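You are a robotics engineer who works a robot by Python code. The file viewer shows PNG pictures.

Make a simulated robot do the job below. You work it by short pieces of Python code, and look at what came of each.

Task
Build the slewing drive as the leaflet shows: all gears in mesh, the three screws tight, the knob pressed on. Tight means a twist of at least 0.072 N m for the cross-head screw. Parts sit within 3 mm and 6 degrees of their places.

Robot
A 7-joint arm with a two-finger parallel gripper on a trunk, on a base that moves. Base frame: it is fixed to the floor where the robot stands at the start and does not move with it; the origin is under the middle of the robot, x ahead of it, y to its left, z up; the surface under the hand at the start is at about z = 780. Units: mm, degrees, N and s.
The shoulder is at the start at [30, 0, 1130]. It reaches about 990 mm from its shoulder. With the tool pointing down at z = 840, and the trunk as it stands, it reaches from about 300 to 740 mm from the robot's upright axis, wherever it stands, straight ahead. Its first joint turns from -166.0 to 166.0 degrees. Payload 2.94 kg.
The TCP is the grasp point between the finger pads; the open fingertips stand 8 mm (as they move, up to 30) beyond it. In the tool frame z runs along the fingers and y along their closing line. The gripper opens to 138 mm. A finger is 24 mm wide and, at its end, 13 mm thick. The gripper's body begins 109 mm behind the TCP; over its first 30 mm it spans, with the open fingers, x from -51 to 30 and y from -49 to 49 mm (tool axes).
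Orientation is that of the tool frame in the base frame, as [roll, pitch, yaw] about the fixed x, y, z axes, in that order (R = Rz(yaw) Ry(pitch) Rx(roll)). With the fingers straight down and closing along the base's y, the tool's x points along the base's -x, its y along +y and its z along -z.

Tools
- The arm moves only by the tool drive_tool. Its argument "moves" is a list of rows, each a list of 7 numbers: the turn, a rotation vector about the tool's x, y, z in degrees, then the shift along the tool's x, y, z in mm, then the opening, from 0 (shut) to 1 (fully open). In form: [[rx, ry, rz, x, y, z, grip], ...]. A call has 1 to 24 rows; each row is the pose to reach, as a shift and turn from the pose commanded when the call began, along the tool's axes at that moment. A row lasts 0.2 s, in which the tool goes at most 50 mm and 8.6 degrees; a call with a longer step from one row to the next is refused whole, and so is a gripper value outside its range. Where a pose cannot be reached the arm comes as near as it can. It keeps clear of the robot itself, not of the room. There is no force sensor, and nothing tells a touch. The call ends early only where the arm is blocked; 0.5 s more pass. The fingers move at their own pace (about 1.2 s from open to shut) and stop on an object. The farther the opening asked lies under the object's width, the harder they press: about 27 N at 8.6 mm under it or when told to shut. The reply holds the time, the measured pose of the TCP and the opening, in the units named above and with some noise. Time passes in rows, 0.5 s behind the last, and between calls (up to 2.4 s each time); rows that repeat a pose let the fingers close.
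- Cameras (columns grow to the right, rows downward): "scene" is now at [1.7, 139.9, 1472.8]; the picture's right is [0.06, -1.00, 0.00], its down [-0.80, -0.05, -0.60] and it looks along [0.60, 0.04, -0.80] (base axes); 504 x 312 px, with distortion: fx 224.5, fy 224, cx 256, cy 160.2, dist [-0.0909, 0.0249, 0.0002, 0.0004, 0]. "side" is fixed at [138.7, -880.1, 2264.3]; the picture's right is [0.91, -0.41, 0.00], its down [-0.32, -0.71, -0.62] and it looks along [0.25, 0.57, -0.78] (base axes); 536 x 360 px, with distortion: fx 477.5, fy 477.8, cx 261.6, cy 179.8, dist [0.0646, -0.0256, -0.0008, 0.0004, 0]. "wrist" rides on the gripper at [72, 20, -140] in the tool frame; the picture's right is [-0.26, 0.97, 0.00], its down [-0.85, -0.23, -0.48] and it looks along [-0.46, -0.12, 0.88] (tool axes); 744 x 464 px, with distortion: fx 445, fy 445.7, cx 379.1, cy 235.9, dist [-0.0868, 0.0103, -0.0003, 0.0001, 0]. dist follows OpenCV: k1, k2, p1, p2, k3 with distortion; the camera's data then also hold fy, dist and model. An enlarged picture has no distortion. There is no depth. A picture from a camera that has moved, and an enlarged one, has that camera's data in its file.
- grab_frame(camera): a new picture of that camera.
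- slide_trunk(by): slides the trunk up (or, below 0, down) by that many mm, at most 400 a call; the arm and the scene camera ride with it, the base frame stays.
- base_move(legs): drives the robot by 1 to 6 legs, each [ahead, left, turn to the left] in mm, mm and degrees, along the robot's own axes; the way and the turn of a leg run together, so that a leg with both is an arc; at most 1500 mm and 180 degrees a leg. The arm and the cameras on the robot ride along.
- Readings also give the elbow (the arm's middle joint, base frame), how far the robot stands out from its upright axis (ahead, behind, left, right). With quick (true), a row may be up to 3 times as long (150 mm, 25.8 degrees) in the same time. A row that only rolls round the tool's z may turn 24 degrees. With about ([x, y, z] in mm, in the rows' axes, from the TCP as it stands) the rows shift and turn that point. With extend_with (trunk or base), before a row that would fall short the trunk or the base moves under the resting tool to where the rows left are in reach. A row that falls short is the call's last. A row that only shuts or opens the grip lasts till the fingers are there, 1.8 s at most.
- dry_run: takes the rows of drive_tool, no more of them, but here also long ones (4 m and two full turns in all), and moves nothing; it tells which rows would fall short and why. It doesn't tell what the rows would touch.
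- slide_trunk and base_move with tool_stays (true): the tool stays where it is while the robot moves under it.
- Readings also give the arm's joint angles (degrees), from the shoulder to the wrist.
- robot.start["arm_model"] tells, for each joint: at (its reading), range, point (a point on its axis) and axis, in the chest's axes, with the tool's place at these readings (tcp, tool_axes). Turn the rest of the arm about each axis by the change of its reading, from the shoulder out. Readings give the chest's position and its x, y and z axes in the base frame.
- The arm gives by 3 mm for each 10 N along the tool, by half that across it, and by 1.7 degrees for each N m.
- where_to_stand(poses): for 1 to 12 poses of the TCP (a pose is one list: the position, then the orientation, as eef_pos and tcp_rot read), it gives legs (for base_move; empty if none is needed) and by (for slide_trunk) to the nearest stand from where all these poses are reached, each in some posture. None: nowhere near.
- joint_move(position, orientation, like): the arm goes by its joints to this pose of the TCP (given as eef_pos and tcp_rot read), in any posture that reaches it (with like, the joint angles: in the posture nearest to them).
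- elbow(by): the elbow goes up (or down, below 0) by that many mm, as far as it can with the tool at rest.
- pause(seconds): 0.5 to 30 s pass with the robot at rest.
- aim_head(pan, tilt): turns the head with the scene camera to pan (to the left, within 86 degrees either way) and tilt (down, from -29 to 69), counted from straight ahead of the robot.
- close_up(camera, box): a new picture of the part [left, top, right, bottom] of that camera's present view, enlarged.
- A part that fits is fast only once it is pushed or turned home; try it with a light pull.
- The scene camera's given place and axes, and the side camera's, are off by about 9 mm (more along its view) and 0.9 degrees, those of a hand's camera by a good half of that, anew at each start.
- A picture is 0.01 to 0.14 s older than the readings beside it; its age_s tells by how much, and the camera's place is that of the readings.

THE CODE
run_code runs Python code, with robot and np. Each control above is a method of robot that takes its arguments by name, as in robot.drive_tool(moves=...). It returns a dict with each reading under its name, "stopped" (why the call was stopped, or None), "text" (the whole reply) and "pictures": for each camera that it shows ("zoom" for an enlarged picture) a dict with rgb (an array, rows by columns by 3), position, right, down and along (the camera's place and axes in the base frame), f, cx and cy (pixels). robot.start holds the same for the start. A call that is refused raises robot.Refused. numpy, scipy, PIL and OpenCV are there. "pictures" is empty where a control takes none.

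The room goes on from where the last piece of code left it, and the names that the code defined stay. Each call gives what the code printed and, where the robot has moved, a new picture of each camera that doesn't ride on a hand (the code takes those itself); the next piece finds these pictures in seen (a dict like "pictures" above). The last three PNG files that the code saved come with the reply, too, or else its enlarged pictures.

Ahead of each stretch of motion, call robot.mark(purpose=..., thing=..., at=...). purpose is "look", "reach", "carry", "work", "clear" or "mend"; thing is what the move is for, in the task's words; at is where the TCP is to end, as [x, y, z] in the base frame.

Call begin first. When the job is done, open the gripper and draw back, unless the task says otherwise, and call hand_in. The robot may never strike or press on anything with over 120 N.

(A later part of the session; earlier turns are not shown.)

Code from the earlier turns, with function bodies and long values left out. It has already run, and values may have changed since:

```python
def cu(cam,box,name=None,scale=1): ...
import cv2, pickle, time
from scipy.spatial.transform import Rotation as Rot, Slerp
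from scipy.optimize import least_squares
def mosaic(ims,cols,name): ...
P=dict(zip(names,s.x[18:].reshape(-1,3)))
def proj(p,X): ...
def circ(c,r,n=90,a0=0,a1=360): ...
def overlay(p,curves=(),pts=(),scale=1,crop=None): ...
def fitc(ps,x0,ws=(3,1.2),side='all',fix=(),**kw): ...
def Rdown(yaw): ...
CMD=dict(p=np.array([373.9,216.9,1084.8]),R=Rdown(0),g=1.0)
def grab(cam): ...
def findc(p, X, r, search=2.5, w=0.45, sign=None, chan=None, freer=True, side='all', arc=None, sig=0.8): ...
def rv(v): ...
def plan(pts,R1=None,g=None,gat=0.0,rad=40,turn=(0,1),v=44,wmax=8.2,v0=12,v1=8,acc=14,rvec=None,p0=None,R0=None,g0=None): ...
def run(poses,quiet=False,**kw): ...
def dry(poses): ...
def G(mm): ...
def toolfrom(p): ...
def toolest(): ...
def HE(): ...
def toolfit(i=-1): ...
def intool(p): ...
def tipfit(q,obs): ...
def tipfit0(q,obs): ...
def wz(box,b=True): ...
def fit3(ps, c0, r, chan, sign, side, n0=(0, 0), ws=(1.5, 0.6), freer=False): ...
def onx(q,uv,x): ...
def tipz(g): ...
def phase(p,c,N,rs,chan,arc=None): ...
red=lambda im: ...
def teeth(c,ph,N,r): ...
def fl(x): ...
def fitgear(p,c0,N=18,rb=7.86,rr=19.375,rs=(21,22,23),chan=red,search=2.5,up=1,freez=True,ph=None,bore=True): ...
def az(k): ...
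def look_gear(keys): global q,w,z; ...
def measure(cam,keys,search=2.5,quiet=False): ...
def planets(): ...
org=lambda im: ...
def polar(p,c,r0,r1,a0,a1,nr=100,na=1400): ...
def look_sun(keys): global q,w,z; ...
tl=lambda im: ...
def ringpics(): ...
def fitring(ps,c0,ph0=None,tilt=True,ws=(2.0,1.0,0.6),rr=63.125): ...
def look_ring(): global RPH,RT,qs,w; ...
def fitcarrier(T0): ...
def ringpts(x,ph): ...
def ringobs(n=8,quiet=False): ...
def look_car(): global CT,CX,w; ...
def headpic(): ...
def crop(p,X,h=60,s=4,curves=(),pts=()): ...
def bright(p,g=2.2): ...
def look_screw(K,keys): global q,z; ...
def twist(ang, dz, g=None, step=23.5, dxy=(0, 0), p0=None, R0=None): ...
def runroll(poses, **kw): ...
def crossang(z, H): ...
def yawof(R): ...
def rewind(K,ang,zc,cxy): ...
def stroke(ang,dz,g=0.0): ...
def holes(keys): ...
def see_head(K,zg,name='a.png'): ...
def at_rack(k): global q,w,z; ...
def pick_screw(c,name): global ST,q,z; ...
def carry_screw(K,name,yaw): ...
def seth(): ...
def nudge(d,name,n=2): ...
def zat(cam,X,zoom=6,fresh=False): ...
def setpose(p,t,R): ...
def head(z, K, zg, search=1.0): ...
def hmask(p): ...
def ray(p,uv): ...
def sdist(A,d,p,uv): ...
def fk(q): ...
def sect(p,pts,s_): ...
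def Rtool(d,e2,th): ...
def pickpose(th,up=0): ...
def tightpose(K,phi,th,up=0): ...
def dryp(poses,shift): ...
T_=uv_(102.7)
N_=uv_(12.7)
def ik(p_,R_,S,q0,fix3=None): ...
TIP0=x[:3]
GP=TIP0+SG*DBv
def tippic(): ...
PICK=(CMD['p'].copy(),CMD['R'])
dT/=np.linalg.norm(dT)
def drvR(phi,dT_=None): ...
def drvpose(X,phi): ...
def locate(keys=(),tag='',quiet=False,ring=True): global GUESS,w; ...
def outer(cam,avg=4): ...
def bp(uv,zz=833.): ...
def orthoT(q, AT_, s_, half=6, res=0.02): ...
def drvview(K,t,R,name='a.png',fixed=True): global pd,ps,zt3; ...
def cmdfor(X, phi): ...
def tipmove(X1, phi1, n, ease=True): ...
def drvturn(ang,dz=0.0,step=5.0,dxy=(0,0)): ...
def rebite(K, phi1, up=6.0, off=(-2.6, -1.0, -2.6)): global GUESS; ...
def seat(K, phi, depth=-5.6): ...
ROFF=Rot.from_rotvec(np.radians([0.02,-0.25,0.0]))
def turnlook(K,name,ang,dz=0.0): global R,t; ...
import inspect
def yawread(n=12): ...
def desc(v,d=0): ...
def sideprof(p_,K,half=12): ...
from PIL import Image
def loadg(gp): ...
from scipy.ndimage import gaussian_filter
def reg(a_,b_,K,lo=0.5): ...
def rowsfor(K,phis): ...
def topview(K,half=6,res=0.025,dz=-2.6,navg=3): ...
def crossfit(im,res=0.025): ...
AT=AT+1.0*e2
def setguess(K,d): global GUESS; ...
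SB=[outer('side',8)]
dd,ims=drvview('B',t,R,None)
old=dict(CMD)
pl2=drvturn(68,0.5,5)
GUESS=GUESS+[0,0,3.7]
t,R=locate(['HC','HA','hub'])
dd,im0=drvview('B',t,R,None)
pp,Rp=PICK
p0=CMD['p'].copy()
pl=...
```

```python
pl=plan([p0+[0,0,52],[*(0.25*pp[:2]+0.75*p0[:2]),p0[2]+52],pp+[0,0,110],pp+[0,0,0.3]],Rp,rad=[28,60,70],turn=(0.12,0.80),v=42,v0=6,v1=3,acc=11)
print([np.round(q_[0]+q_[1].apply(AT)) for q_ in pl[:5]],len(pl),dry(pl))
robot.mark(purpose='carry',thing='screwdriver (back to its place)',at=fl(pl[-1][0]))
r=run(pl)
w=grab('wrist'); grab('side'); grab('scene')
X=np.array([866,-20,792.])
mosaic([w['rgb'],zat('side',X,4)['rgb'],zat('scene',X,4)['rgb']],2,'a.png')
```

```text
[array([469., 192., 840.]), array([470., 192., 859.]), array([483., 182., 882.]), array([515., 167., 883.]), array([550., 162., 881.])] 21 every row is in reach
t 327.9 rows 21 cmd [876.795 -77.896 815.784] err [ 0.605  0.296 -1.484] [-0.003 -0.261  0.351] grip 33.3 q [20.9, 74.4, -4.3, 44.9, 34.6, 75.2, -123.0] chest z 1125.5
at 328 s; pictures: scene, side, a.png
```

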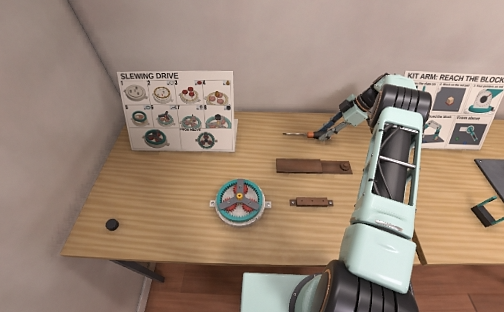

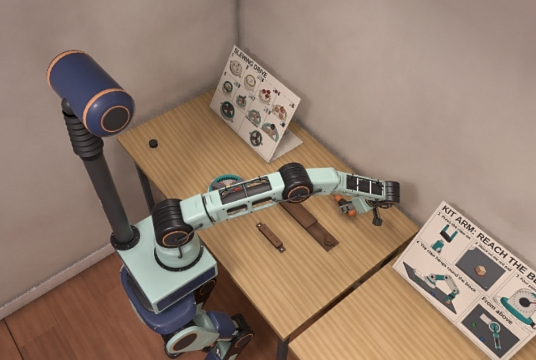

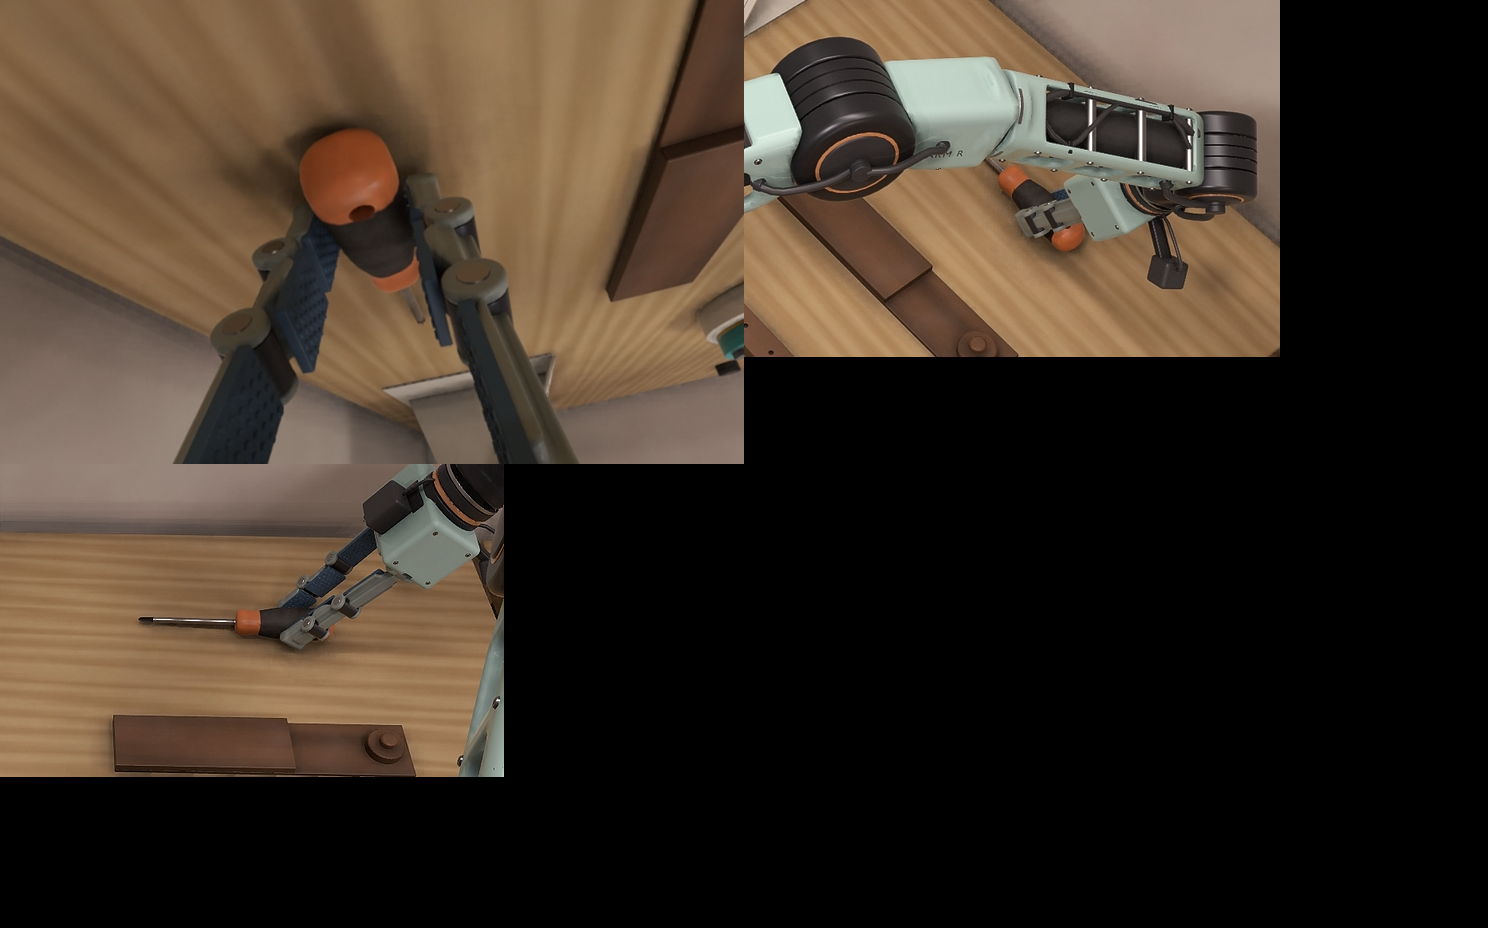

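```python
def avgcu(cam,box,n=4):
    q_=cu(cam,box); acc=q_['rgb'].astype(np.float32)
    for i in range(n-1): acc+=cu(cam,box)['rgb']
    q_['rgb']=(acc/n).astype(np.uint8); q_['cam']=cam; return q_
l1=avgcu('scene',[160,100,244,152]); l2=avgcu('scene',[115,100,199,152])
KN=np.array([305.6,538.4,788])
def avgz(cam,X,n=6):
    q_=zat(cam,X); acc=q_['rgb'].astype(np.float32)
    for i in range(n-1): acc+=zat(cam,X)['rgb']
    q_['rgb']=(acc/n).astype(np.uint8); return q_
ks=avgz('scene',KN); kd=avgz('side',KN)
Image.fromarray(np.vstack([cv2.resize(l1['rgb'],None,fx=2.4,fy=2.4,interpolation=cv2.INTER_CUBIC)])).save('a.png')
mosaic([crop(bright(q_,2.2),KN,50,5,[circ([305.6,538.4,794.6],15,24)]) for q_ in (ks,kd)],2,'b.png')
```

```text
at 328 s; pictures: a.png, b.png
```

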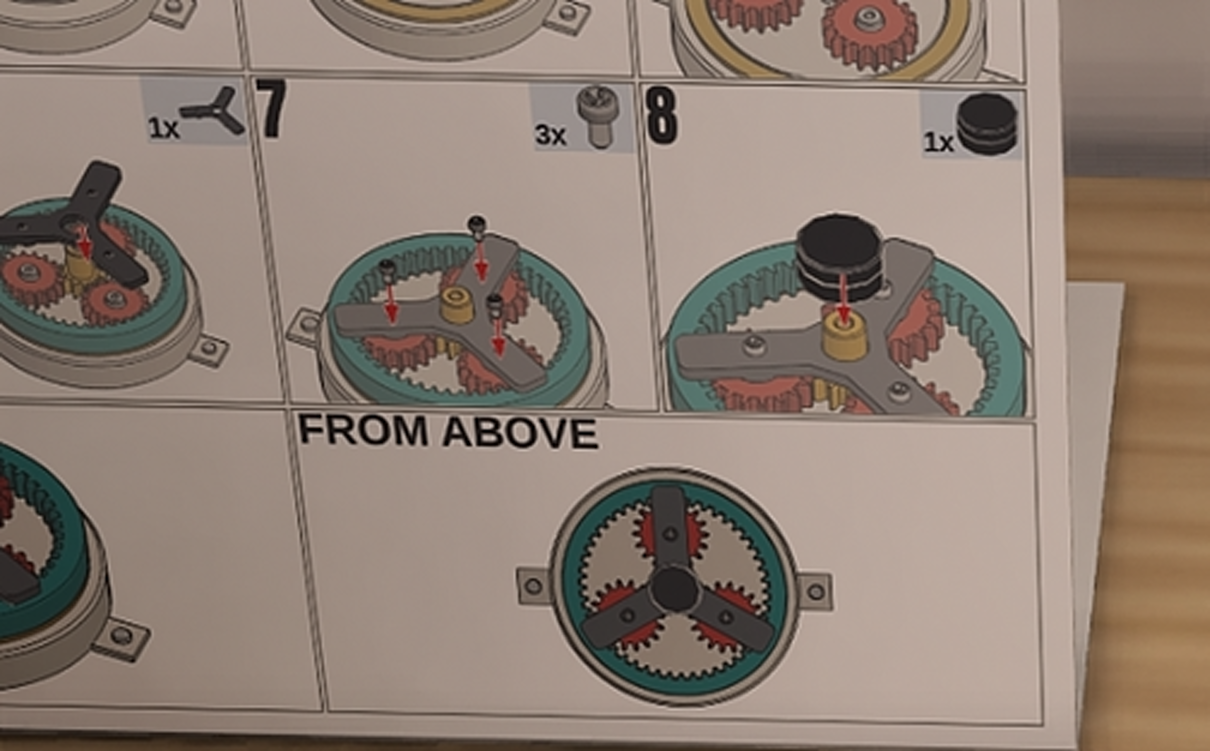

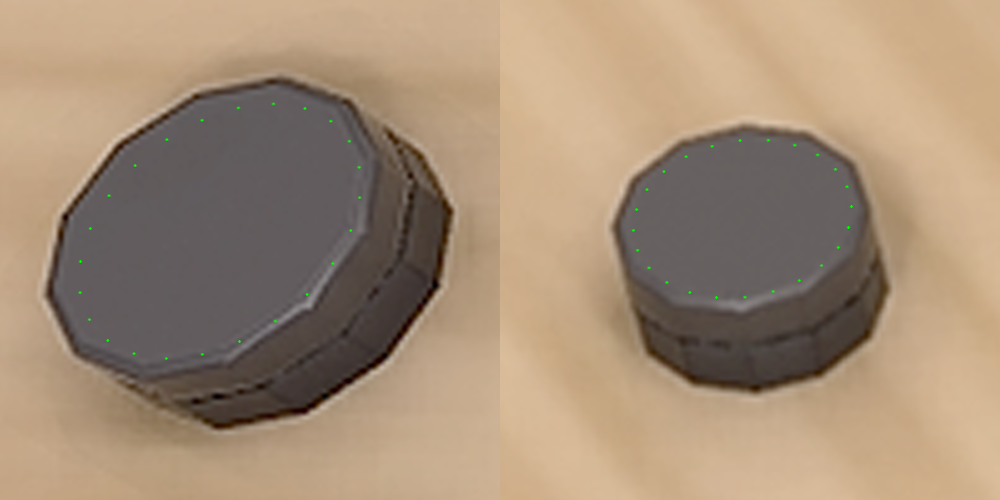

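```python
def uncrop(q_,X,pts,h=50,s=5):
    u,v=((proj(q_,X)+.5)*s).astype(int); return (np.array(pts,float)+[u-h*s,v-h*s]+0.5)/s-0.5
obs=[(ks,'top',[(47,292),(63,218),(197,95),(280,77),(350,100),(378,160),(365,235),(315,308),(238,357),(150,378),(75,353)]),(ks,'bot',[(222,430),(305,412),(385,355),(438,285),(453,210)]),
     (kd,'top',[(113,228),(128,180),(245,124),(310,135),(355,165),(370,210),(352,260),(305,297),(243,312),(180,305),(130,275)]),(kd,'bot',[(145,352),(192,385),(258,393),(322,375),(372,335),(390,288)])]
def gon(c,Rr,ph,z,n=12): a=np.radians(ph+np.arange(n)*360/n); return np.c_[c[0]+Rr*np.cos(a),c[1]+Rr*np.sin(a),np.full(n,z)]
def f(x):
    out=[]
    for q_,k,pts in obs:
        c=x[:2] if q_ is ks else x[5:7]
        V=proj(q_,gon(c,x[2],x[3],x[4] if k=='top' else 780.8)); U=uncrop(q_,KN,pts); d=U[:,None]-V[None]; out.append(d[np.arange(len(U)),np.linalg.norm(d,axis=2).argmin(1)].ravel())
    return np.concatenate(out)
best=min((least_squares(f,[305.6,538.4,17.5,ph,797,305.6,538.4],loss='soft_l1') for ph in (0,10,20)),key=lambda s:s.cost); print(best.x,np.sqrt(np.mean(best.fun**2))); xk=best.x
print([(o,tipz(o)) for o in (10,20,34,50,60)])
mosaic([crop(bright(q_,2.2),KN,50,5,[gon(c,xk[2],xk[3],xk[4]),gon(c,xk[2],xk[3],780.8)]) for q_,c in ((ks,xk[:2]),(kd,xk[5:7]))],2,'b.png')
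Image.fromarray(cv2.resize(l2['rgb'],None,fx=2.4,fy=2.4,interpolation=cv2.INTER_CUBIC)).save('a.png')
```

```text
[305.334 537.329  17.715  12.732 797.078 305.249 535.787] 0.4394640018147071
[(10, np.float64(28.034390946328493)), (20, np.float64(29.132249677083294)), (34, np.float64(29.9728876384726)), (50, np.float64(29.9728876384726)), (60, np.float64(29.453829072479586))]
at 328 s; pictures: b.png, a.png
```

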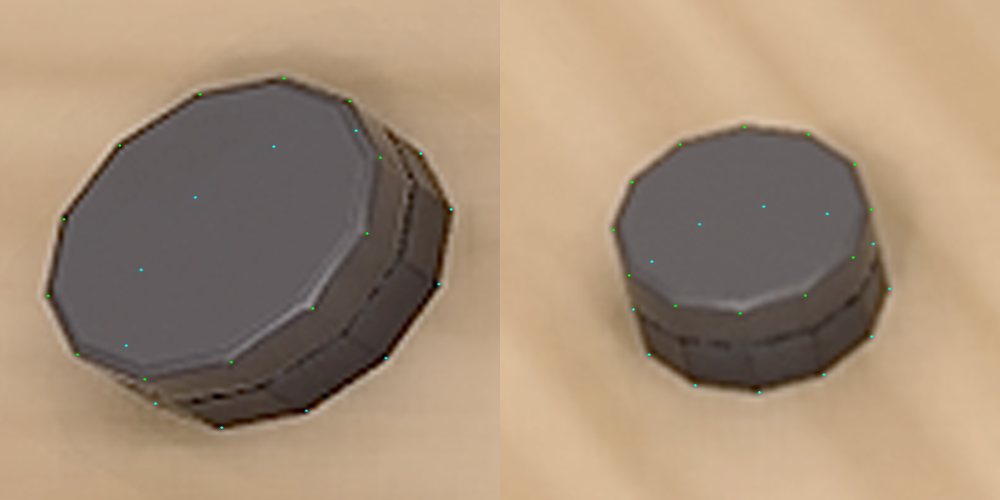

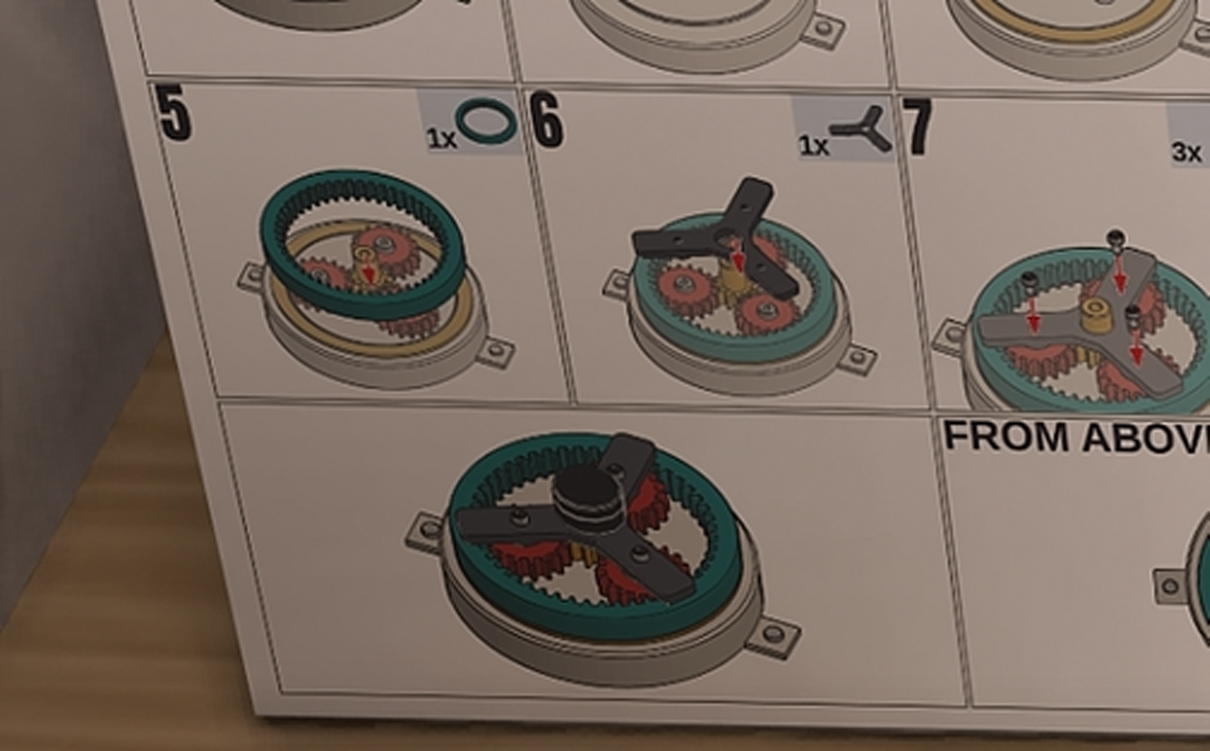

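```python
KC=np.array([305.3,536.6]); Rk=Rdown(57.7)
p0=CMD['p'].copy(); hov=np.array([KC[0]+1.5,KC[1]+0.8,848.0])
pl=plan([p0+[0,0,100],[*(0.12*p0[:2]+0.88*hov[:2]),912],hov+[0,0,30],hov],Rk,g=G(56),g0=G(56),rad=[55,60,25],turn=(0.09,0.85),v=49,v0=16,v1=8,acc=18)
print(len(pl),dry(pl))
for p_,R_,g_ in pl[::2]: print(np.round(p_),round(p_[:2]@N_[:2]),round(p_[:2]@T_[:2]))
```

```text
22 every row is in reach
[877. -78. 833.] 838 -269
[862. -62. 908.] 827 -250
[796.   9. 915.] 779 -167
[730.  80. 915.] 730 -82
[664. 152. 914.] 681 2
[598. 223. 914.] 632 86
[532. 295. 913.] 583 171
[465. 366. 913.] 534 255
[399. 438. 911.] 486 339
[336. 506. 892.] 439 420
[307. 537. 859.] 418 457
at 328 s; pictures: scene, side
```

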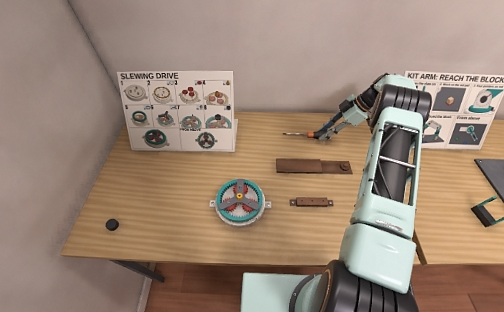

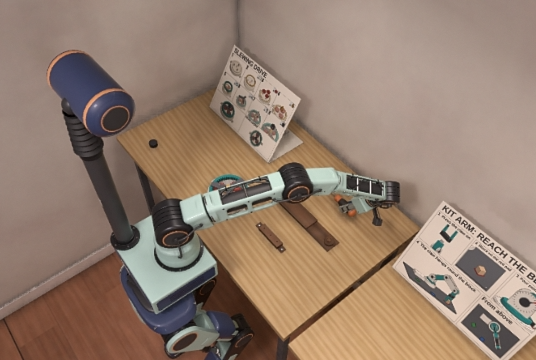

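```python
robot.mark(purpose='clear',thing='screwdriver (let go)',at=fl(p0))
r=run([(p0,CMD['R'],G(56))])
robot.mark(purpose='reach',thing='knob',at=fl(hov))
r=run(pl)
w=grab('wrist'); t,R=toolest(); print(t-CMD['p'])
kw=avgz('wrist',[*KC,792],2); grab('side'); grab('scene')
kw4=zat('wrist',[*KC,792],3)
mosaic([overlay(bright(kw4,1.6),[gon(KC,xk[2],xk[3],xk[4]),gon(KC,xk[2],xk[3],780.8)],()),w['rgb'],overlay(zat('side',[866,-20,792.],5),[[TIP0,GP]],()),zat('scene',[866,-20,792.],4)['rgb']],2,'a.png')
```

```text
t 328.7 rows 1 cmd [876.795 -77.896 815.784] err [ 0.705 -0.004 -1.684] [-0.003 -0.261  0.351] grip 56.5 q [20.9, 74.5, -4.3, 44.7, 34.6, 75.2, -123.0] chest z 1125.5 
t 333.5 rows 22 cmd [306.8 537.4 848. ] err [-2.2 -2.5 -4.5] [-0.382 -0.232  0.301] grip 56.5 q [-81.5, 62.0, -21.2, 62.6, 21.5, 59.2, 14.4] chest z 1127.6 
[-2.543 -2.295 -4.395]
at 333 s; pictures: scene, side, a.png
```

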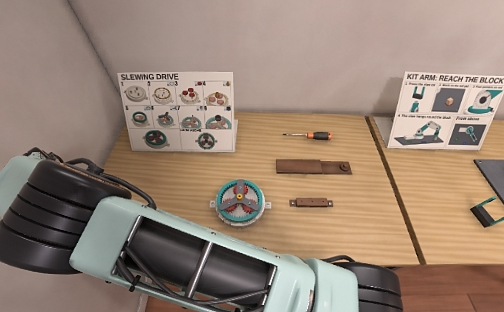

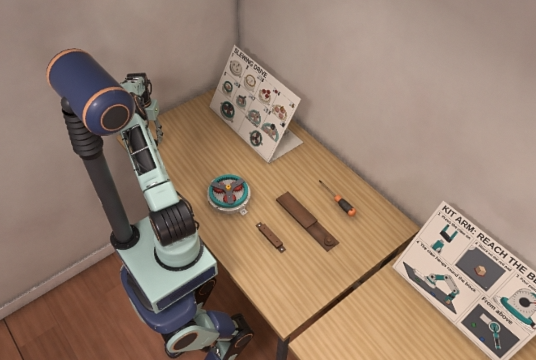

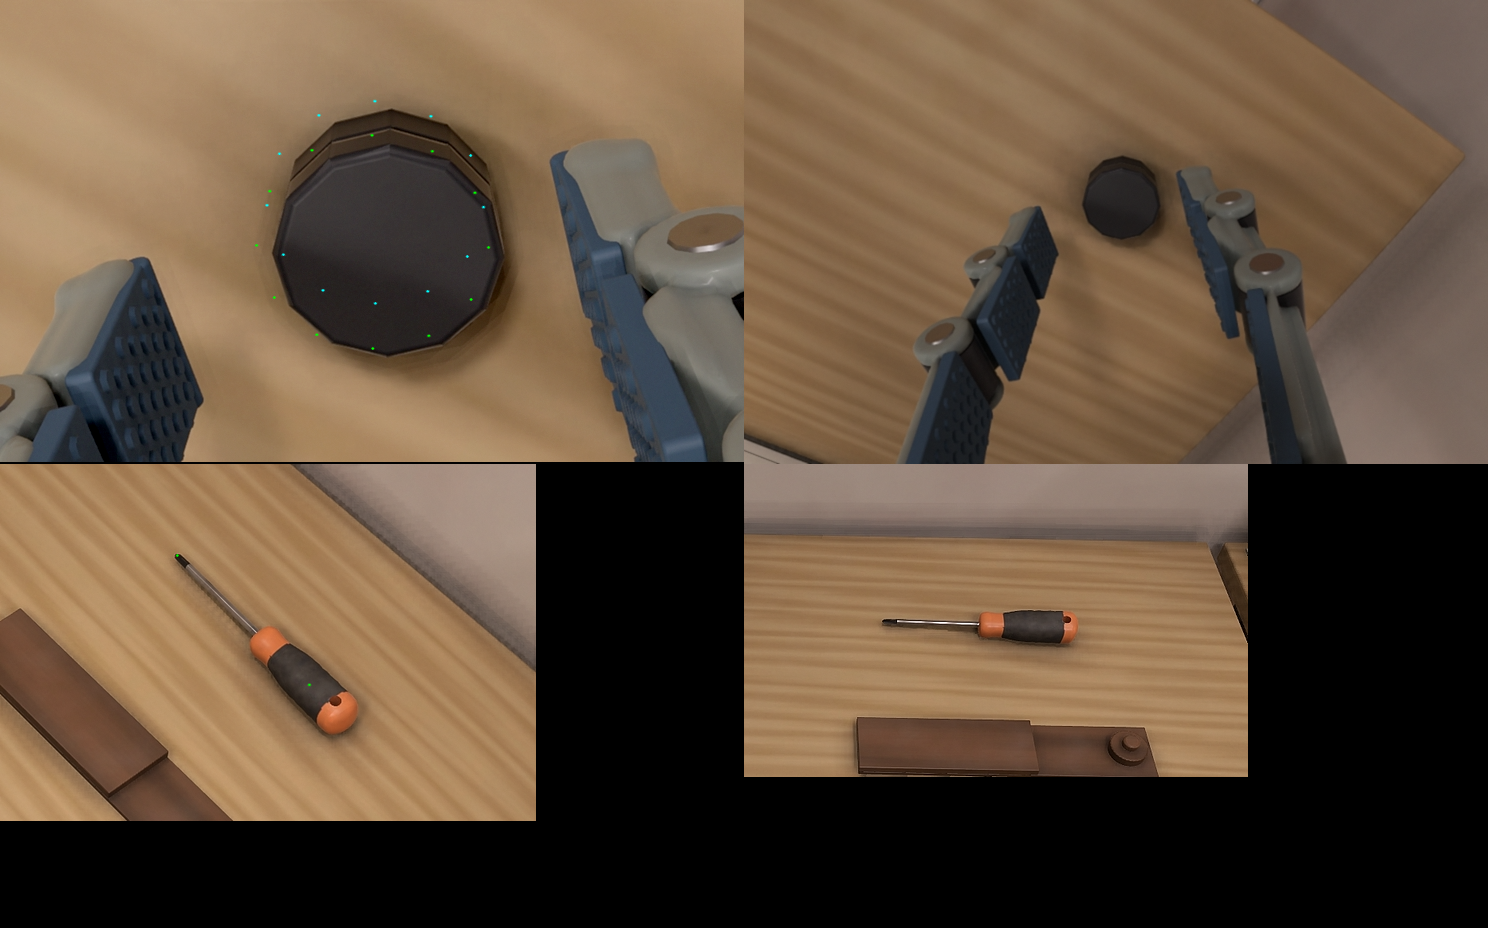

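```python
top=np.array([(273,253),(288,199),(330,159),(389,145),(449,161),(490,201),(504,256),(487,308),(445,344),(388,356),(332,343),(290,306)],float)
bot=np.array([(295,160),(335,122),(392,109),(448,123),(487,163)],float)
def f(x):
    out=[]
    for U,z_ in ((top,x[4]),(bot,780.8)):
        V=proj(kw4,gon(x[:2],x[2],x[3],z_)); d=U[:,None]-V[None]; out.append(d[np.arange(len(U)),np.linalg.norm(d,axis=2).argmin(1)].ravel())
    return np.concatenate(out)
s=least_squares(f,[304,538,17.6,12.7,797]); print(s.x,np.sqrt(np.mean(s.fun**2)))
tw,Rw=toolfrom(w); print(tw,tw-CMD['p'],np.degrees((Rw*CMD['R'].inv()).as_rotvec()))
print('knob top in tool',Rw.inv().apply(np.array([s.x[0],s.x[1],s.x[4]])-tw))
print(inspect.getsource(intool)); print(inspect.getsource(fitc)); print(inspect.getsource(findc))
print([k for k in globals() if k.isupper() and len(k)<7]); print(ROFF.as_rotvec())
```

```text
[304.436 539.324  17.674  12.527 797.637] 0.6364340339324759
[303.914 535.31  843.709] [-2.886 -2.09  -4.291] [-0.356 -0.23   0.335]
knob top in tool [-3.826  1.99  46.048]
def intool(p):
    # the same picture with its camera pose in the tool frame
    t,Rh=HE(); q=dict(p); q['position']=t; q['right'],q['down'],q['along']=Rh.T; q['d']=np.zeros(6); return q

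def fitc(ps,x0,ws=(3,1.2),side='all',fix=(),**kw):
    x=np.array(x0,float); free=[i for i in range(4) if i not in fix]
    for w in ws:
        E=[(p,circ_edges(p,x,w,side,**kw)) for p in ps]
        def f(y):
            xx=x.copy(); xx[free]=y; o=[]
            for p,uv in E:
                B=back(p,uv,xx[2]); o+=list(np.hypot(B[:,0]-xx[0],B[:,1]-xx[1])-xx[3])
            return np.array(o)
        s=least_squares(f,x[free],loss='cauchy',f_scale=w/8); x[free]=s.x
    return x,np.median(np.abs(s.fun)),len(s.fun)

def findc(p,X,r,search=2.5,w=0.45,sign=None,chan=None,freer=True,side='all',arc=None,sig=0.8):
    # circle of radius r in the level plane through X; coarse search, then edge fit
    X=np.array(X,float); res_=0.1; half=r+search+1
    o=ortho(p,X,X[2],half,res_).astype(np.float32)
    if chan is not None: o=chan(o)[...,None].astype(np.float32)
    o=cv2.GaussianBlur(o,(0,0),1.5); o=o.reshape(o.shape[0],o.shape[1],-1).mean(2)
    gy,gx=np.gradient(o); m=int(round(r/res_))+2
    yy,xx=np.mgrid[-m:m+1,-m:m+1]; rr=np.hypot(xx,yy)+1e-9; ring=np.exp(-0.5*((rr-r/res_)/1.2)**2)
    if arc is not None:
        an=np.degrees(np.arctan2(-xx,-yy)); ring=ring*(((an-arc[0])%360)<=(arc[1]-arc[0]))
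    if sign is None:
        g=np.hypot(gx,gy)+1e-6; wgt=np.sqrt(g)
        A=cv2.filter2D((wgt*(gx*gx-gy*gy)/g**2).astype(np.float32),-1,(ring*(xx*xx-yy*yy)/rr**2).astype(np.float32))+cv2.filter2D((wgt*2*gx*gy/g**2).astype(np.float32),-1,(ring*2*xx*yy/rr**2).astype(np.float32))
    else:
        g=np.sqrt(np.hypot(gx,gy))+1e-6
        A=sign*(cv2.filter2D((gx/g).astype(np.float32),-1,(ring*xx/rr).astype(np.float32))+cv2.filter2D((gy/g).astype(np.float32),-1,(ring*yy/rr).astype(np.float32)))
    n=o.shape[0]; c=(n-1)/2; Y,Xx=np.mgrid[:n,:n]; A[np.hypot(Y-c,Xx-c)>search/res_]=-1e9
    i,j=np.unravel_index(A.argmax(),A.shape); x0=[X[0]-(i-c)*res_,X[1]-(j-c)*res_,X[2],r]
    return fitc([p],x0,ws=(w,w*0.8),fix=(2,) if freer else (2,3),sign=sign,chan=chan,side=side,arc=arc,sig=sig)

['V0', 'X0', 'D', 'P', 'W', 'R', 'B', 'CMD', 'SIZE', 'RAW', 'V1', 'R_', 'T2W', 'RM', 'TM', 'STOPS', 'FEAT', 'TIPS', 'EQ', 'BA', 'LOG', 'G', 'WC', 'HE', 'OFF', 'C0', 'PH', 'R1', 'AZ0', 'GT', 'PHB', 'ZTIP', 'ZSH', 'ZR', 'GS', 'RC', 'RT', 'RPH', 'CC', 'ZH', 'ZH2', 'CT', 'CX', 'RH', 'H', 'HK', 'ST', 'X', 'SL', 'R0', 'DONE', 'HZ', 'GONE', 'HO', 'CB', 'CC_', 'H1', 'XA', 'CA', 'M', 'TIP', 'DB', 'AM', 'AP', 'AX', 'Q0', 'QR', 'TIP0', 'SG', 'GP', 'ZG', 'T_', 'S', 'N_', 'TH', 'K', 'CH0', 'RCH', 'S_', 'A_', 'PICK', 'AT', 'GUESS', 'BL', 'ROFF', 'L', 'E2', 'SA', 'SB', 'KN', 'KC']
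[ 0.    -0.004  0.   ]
at 333 s; pictures: none, as the robot has not moved
```

```python
tg=CMD['p']+np.array([0.45,4.1,815.0-843.7])
Rk=Rdown(57.3)
pl=plan([[*tg[:2],tg[2]+19],tg],Rk,rad=6,v=14,v0=8,v1=3,acc=7)
robot.mark(purpose='reach',thing='knob',at=fl(tg))
r=run(pl)
w=grab('wrist'); kw5=zat('wrist',[304.4,539.3,792],2.5); tw,Rw=toolfrom(w); print(tw)
mosaic([overlay(bright(kw5,1.6),[gon([304.44,539.32],17.67,12.5,797.6),gon([304.44,539.32],17.67,12.5,780.8)],())],1,'a.png')
```

```text
t 334.6 rows 4 cmd [307.25 541.5  819.3 ] err [-2.95 -2.3  -4.8 ] [-0.246 -0.199  0.2  ] grip 56.5 q [-81.7, 65.8, -22.0, 60.7, 23.6, 57.9, 14.2] chest z 1129.7 
[303.767 538.494 814.308]
at 335 s; pictures: scene, side, a.png
```

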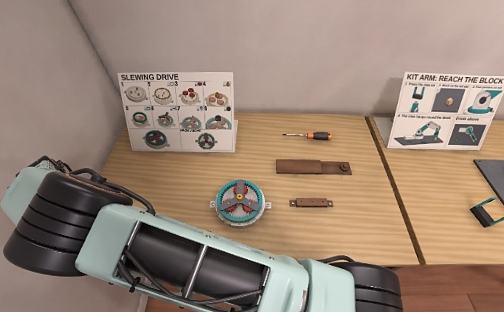

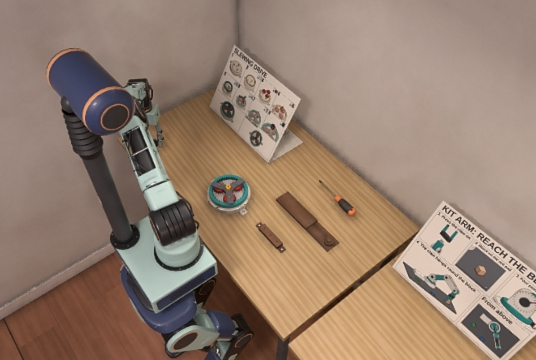

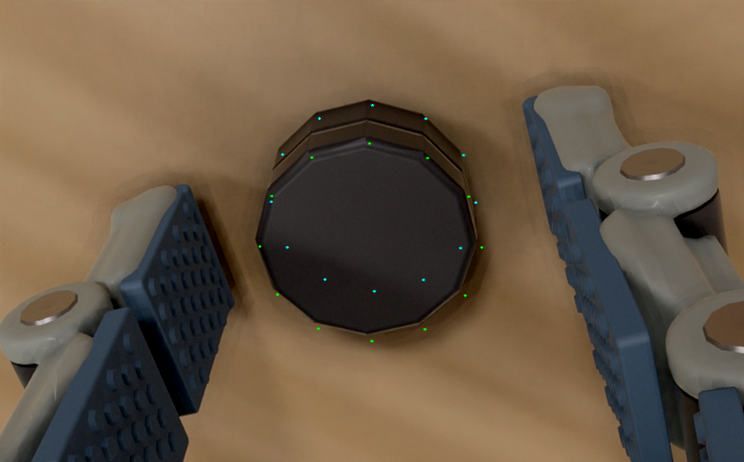

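```python
robot.mark(purpose='reach',thing='knob (grasp)',at=fl(CMD['p']))
r=run([(CMD['p'].copy(),CMD['R'],G(20))]*2)
assert 29<r['grip_width']<37
p0=CMD['p'].copy(); Rh_=Rdown(59.0); hov=np.array([495.5,164.6,890.0])
pl=plan([p0+[0,0,70],[*(0.2*p0[:2]+0.8*hov[:2]),915],hov+[0,0,22],hov],Rh_,rad=[45,50,18],v=44,v0=10,v1=5,acc=14)
print(len(pl),[np.round(q_[0]) for q_ in pl])
robot.mark(purpose='carry',thing='knob',at=fl(hov))
r=run(pl)
GUESS=np.array([-2.7,-1.2,-3.5]); t,R=locate(['HA','HB','HC'])
kh=cu('wrist',[270,170,480,301]); kh['cam']='wrist'
mosaic([bright(kh,1.8)['rgb'],w['rgb']],2,'a.png')
```

```text
t 335.5 rows 2 cmd [307.25 541.5  819.3 ] err [-3.05 -2.3  -4.8 ] [0.138 0.03  0.1  ] grip 35.9 q [-81.6, 65.3, -21.9, 61.5, 23.8, 57.0, 13.9] chest z 1129.7 
15 [array([307., 542., 831.]), array([308., 541., 855.]), array([316., 524., 885.]), array([334., 488., 894.]), array([353., 450., 897.]), array([372., 412., 900.]), array([391., 375., 904.]), array([409., 337., 907.]), array([428., 299., 910.]), array([447., 262., 913.]), array([466., 224., 914.]), array([481., 194., 913.]), array([492., 172., 910.]), array([495., 165., 897.]), array([496., 165., 890.])]
t 339.0 rows 15 cmd [495.5 164.6 890. ] err [-0.2 -2.1 -0.9] [-0.343 -0.377  0.   ] grip 35.9 q [-56.1, 24.7, -26.5, 127.9, 20.0, 31.3, -31.9] chest z 1127.0 
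loc cost 3.1 ['HC'] off [-1.663 -3.32  -2.34 ] [-0.416 -0.385  0.091]
at 339 s; pictures: scene, side, a.png
```

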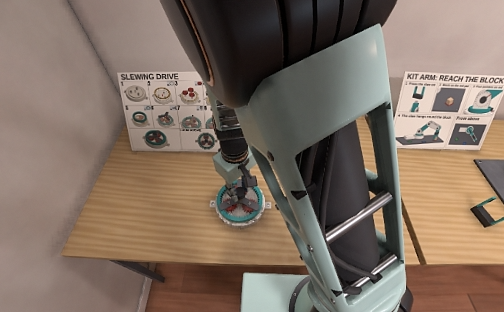

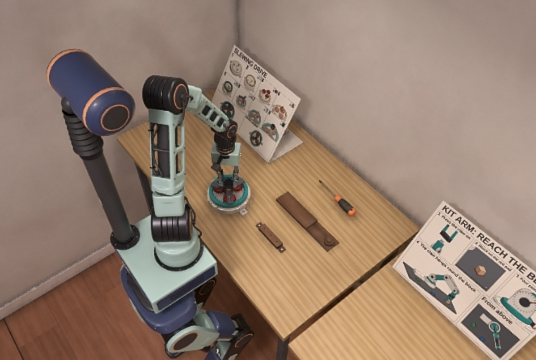

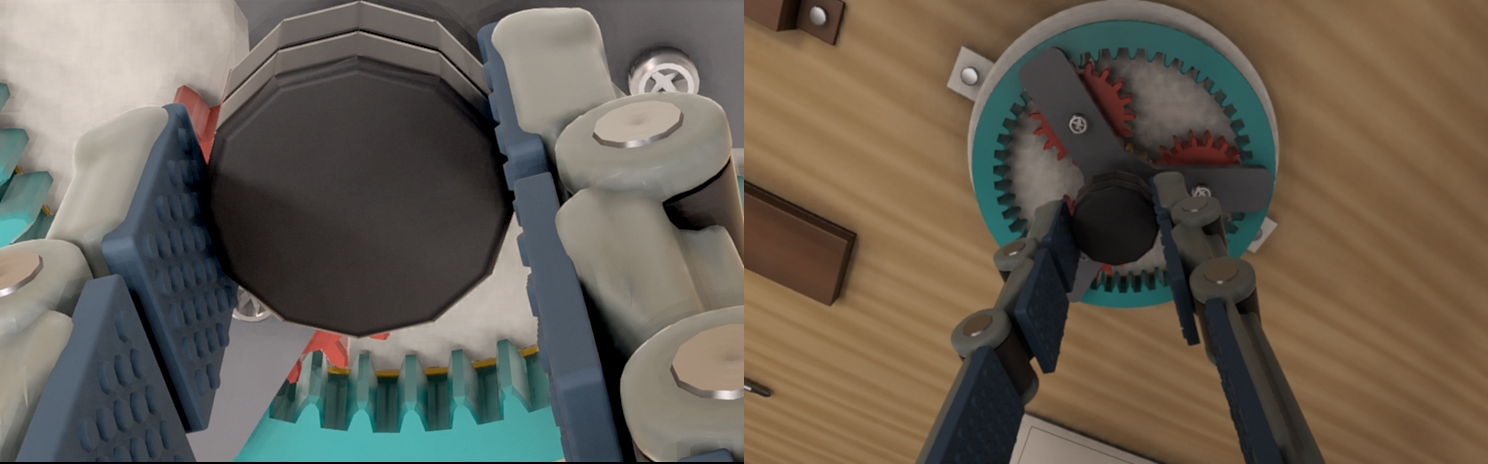

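```python
kh=avgcu('wrist',[280,158,470,277],4); kt=intool(kh)
gk=gaussian_filter(kh['rgb'].astype(float).mean(2),0.8)
def gonT(x,dz):
    # x: centre of the upper rim (tool axes), phase, tilts, radius
    a=np.radians(x[3]+np.arange(12)*30); V=np.c_[x[6]*np.cos(a),x[6]*np.sin(a),np.full(12,dz)]
    return x[:3]+Rot.from_rotvec(np.radians([x[4],x[5],0])).apply(V)
xT=np.array([0,0,16.8,15,0,0,17.6])
im=overlay(bright(kt,1.8),[gonT(xT,0),gonT(xT,16.8)],(),scale=2); Image.fromarray(im).save('a.png')
grab('side'); grab('scene'); pd=outer('side',6); ps=outer('scene',4)
Kb=t+R.apply([0,0,34.4]); print('knob bottom',Kb,'hub',P['hub'])
mosaic([crop(bright(q_,1.8),P['hub']+[0,0,8],48,7,[t+R.apply(gonT(xT,0)),t+R.apply(gonT(xT,16.8)),circ(P['hub'],9,16)]) for q_ in (pd,ps)],2,'b.png')
```

```text
knob bottom [494.068 161.031 853.261] hub [492.85 163.42 842.8 ]
at 339 s; pictures: a.png, b.png
```

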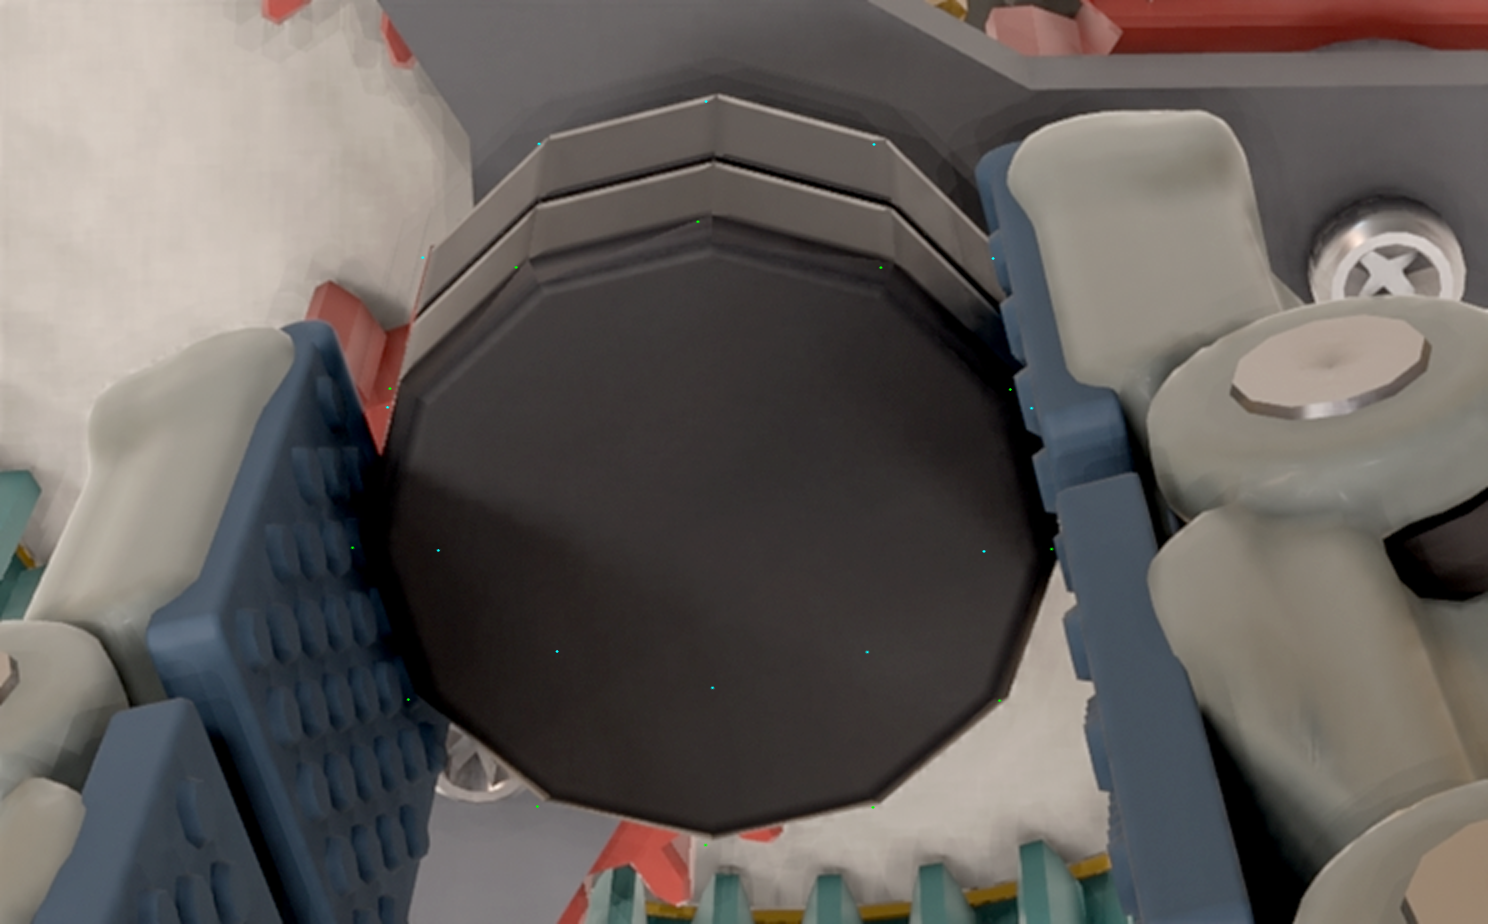

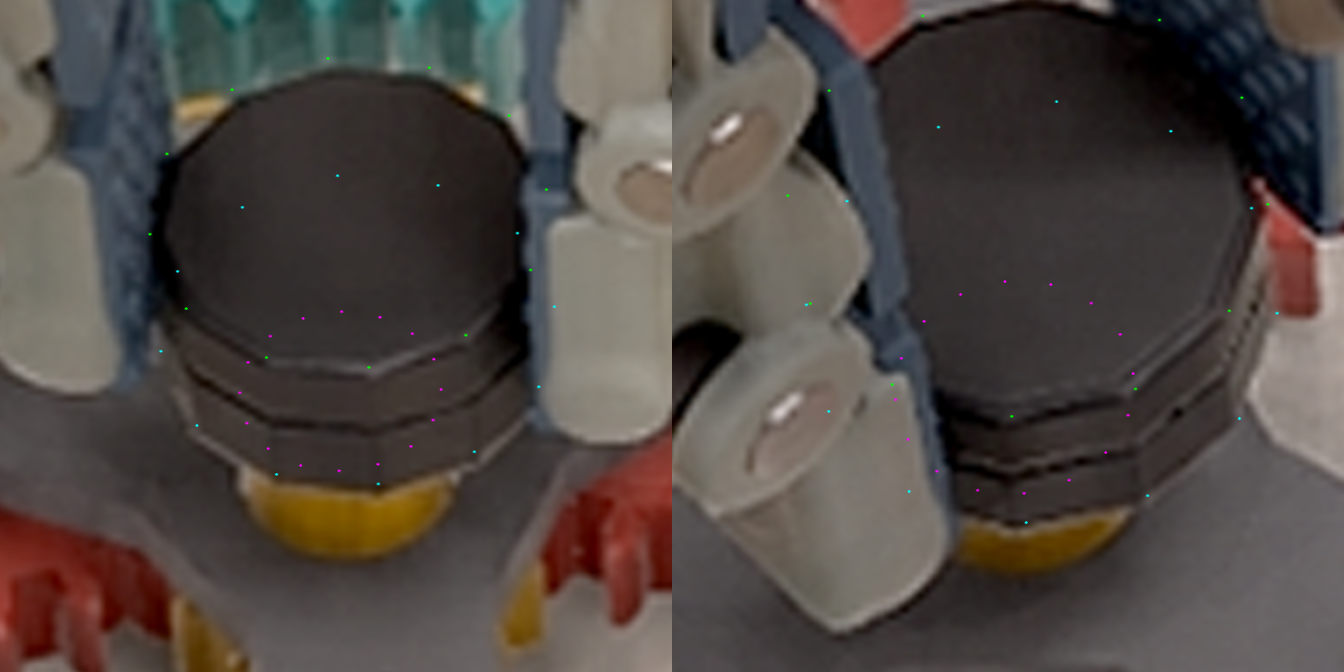

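```python
Xc=P['hub']+[0,0,8]
sc2=lambda a:(np.array(a,float)+0.5)/2-0.5
obsK=[(kt,0,sc2([(713,215),(530,262),(400,385),(893,262),(1008,697),(880,800),(715,838),(547,800),(1057,550)]),1.0,False),(kt,1,sc2([(717,96),(549,138),(432,246),(886,139)]),1.0,False),
      (pd,0,uncrop(pd,Xc,[(368,376),(266,366),(468,343),(331,67),(430,75),(235,97)],48,7),0.5,True),(pd,1,uncrop(pd,Xc,[(378,492),(277,482),(197,432),(473,460)],48,7),0.5,True),
      (ps,0,uncrop(ps,Xc,[(338,420),(462,393),(552,315)],48,7),0.7,True),(ps,1,uncrop(ps,Xc,[(352,525),(472,497),(560,420)],48,7),0.7,True)]
def f(y):
    out=[]
    for q_,k,U,sg,wd in obsK:
        V=gonT(y[:7],k*y[7]); V=proj(q_,t+y[8:11]+R.apply(V) if wd else V); d=U[:,None]-V[None]; out.append(d[np.arange(len(U)),np.linalg.norm(d,axis=2).argmin(1)].ravel()/sg)
    return np.r_[np.concatenate(out),y[8:11]/[0.3,0.3,0.6],y[4:6]/1.0]
s=least_squares(f,[0,0,17,15,0,0,17.5,16.5,0,0,0],loss='soft_l1'); y=s.x; print(y,s.cost)
xT=y[:7]; HKN=y[7]; KB=gonT(xT,HKN+0.6).mean(0); tt=t+y[8:11]
print('bottom in tool',KB,'world',tt+R.apply(KB),'- hub',tt+R.apply(KB)-P['hub'],'axis lean',np.degrees(R.apply(Rot.from_rotvec(np.radians([y[4],y[5],0])).apply([0,0,1]))[:2]))
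print(measure('wrist',['HC'],search=2,quiet=True))
mosaic([crop(bright(q_,1.8),Xc,48,7,[tt+R.apply(gonT(xT,0)),tt+R.apply(gonT(xT,HKN)),circ([*P['hub'][:2],830.5],9,24)]) for q_ in (pd,ps)],2,'b.png')
```

```text
[-0.399  0.424 17.904 15.346  0.039  0.368 17.685 16.837  0.399 -0.229 -0.391] 13.491300139087507
bottom in tool [-0.287  0.412 35.341] world [494.268 161.253 851.926] - hub [ 1.418 -2.167  9.126] axis lean [ 0.23  -0.751]
({'HC': (np.float64(-0.10246040023286193), np.float64(-0.24995283300514765), 0.0001558846453624318)}, {'HC': {'position': array([ 438.781,  111.92 , 1026.839]), 'right': array([-0.692,  0.722, -0.009]), 'down': array([0.632, 0.612, 0.476]), 'along': array([ 0.349,  0.323, -0.88 ]), 'f': 2566.0, 'cx': 653.9, 'cy': 882.3, 'age_s': 0.027, 'rgb': array([[[ 57, 100,  98],
        [ 58, 101,  99],
        [ 56,  98,  98],
        ...,
        [115, 104,  96],
        [119, 109, 100],
        [120, 110, 102]],

       [[ 57, 100,  98],
        [ 57, 100,  98],
        [ 55,  97,  97],
        ...,
        [117, 106,  98],
        [120, 109, 101],
        [120, 109, 101]],

       [[ 55,  98,  97],
        [ 56, 100,  98],
        [ 55,  99,  97],
        ...,
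        [117, 106,  97],
        [120, 109, 100],
        [119, 108, 100]],

       ...,

       [[106,  98,  89],
        [106,  97,  89],
        [107,  98,  91],
        ...,
        [ 38,  36,  35],
        [ 38,  36,  35],
        [ 38,  37,  36]],

       [[106,  97,  89],
        [104,  96,  88],
        [106,  97,  89],
        ...,
        [ 39,  36,  36],
        [ 37,  34,  34],
        [ 39,  38,  37]],

       [[106,  96,  88],
        [107,  98,  90],
        [106,  97,  88],
        ...,
        [ 39,  37,  36],
        [ 40,  37,  36],
        [ 39,  36,  35]]], shape=(462, 744, 3), dtype=uint8), 'cam': 'wrist'}})
at 339 s; pictures: b.png
```

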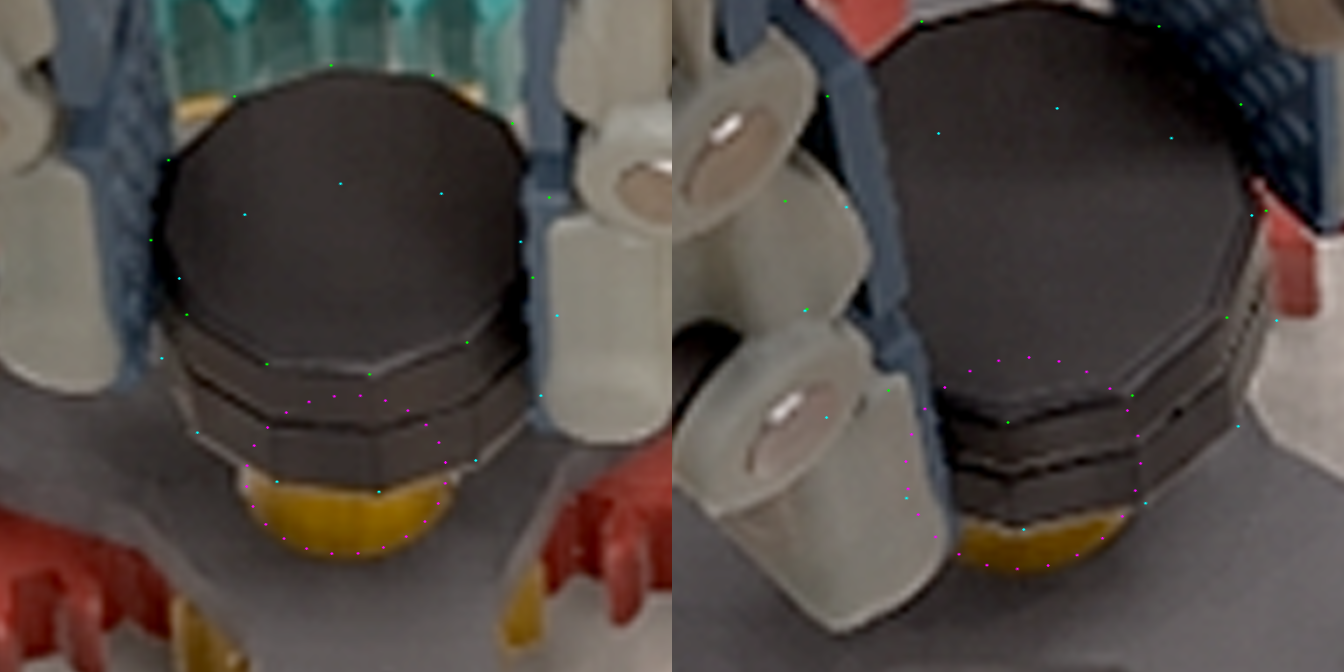

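```python
R1=Rot.from_rotvec(np.radians([0.55,0.25,0]))*CMD['R']
B0=CMD['p']+CMD['R'].apply(KB); B1=B0+np.array([-1.4,2.25,-7.4])
pl=[(B0+(B1-B0)*np.array([u,u,v])-R1.apply(KB),R1,CMD['g']) for u,v in ((0.6,0.25),(1,0.7),(1,1))]
robot.mark(purpose='carry',thing='knob (onto the hub)',at=fl(pl[-1][0]))
r=run(pl)
t,R=locate(['HC'])
def knobview(t,R,name='b.png'):
    global pd,ps,kt
    grab('side'); grab('scene'); pd=outer('side',6); ps=outer('scene',4); kt=intool(avgcu('wrist',[280,158,470,277],2))
    tt=t+y[8:11]; print('bottom - hub',tt+R.apply(KB)-P['hub'],'lean',np.degrees(R.apply(Rot.from_rotvec(np.radians([y[4],y[5],0])).apply([0,0,1]))[:2]))
    ims=[crop(bright(q_,1.8),P['hub'],48,5,[tt+R.apply(gonT(xT,0)),tt+R.apply(gonT(xT,HKN)),circ([*P['hub'][:2],830.5],9,24)]) for q_ in (pd,ps)]
    ims.append(overlay(bright(kt,1.8),[gonT(xT,0),gonT(xT,HKN)],())[:,110:600]); mosaic(ims,3,name)
knobview(t,R)
```

```text
t 340.3 rows 3 cmd [494.254 166.511 882.593] err [-1.754 -1.011 -2.593] [-0.07  -0.422  0.099] grip 35.9 q [-54.5, 25.6, -24.8, 128.1, 21.9, 29.8, -33.5] chest z 1127.0 
loc cost 0.4 ['HC'] off [-1.523 -2.196 -2.995] [-0.117 -0.456  0.072]
bottom - hub [0.201 1.392 1.07 ] lean [0.05  0.098]
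at 340 s; pictures: scene, side, b.png
```

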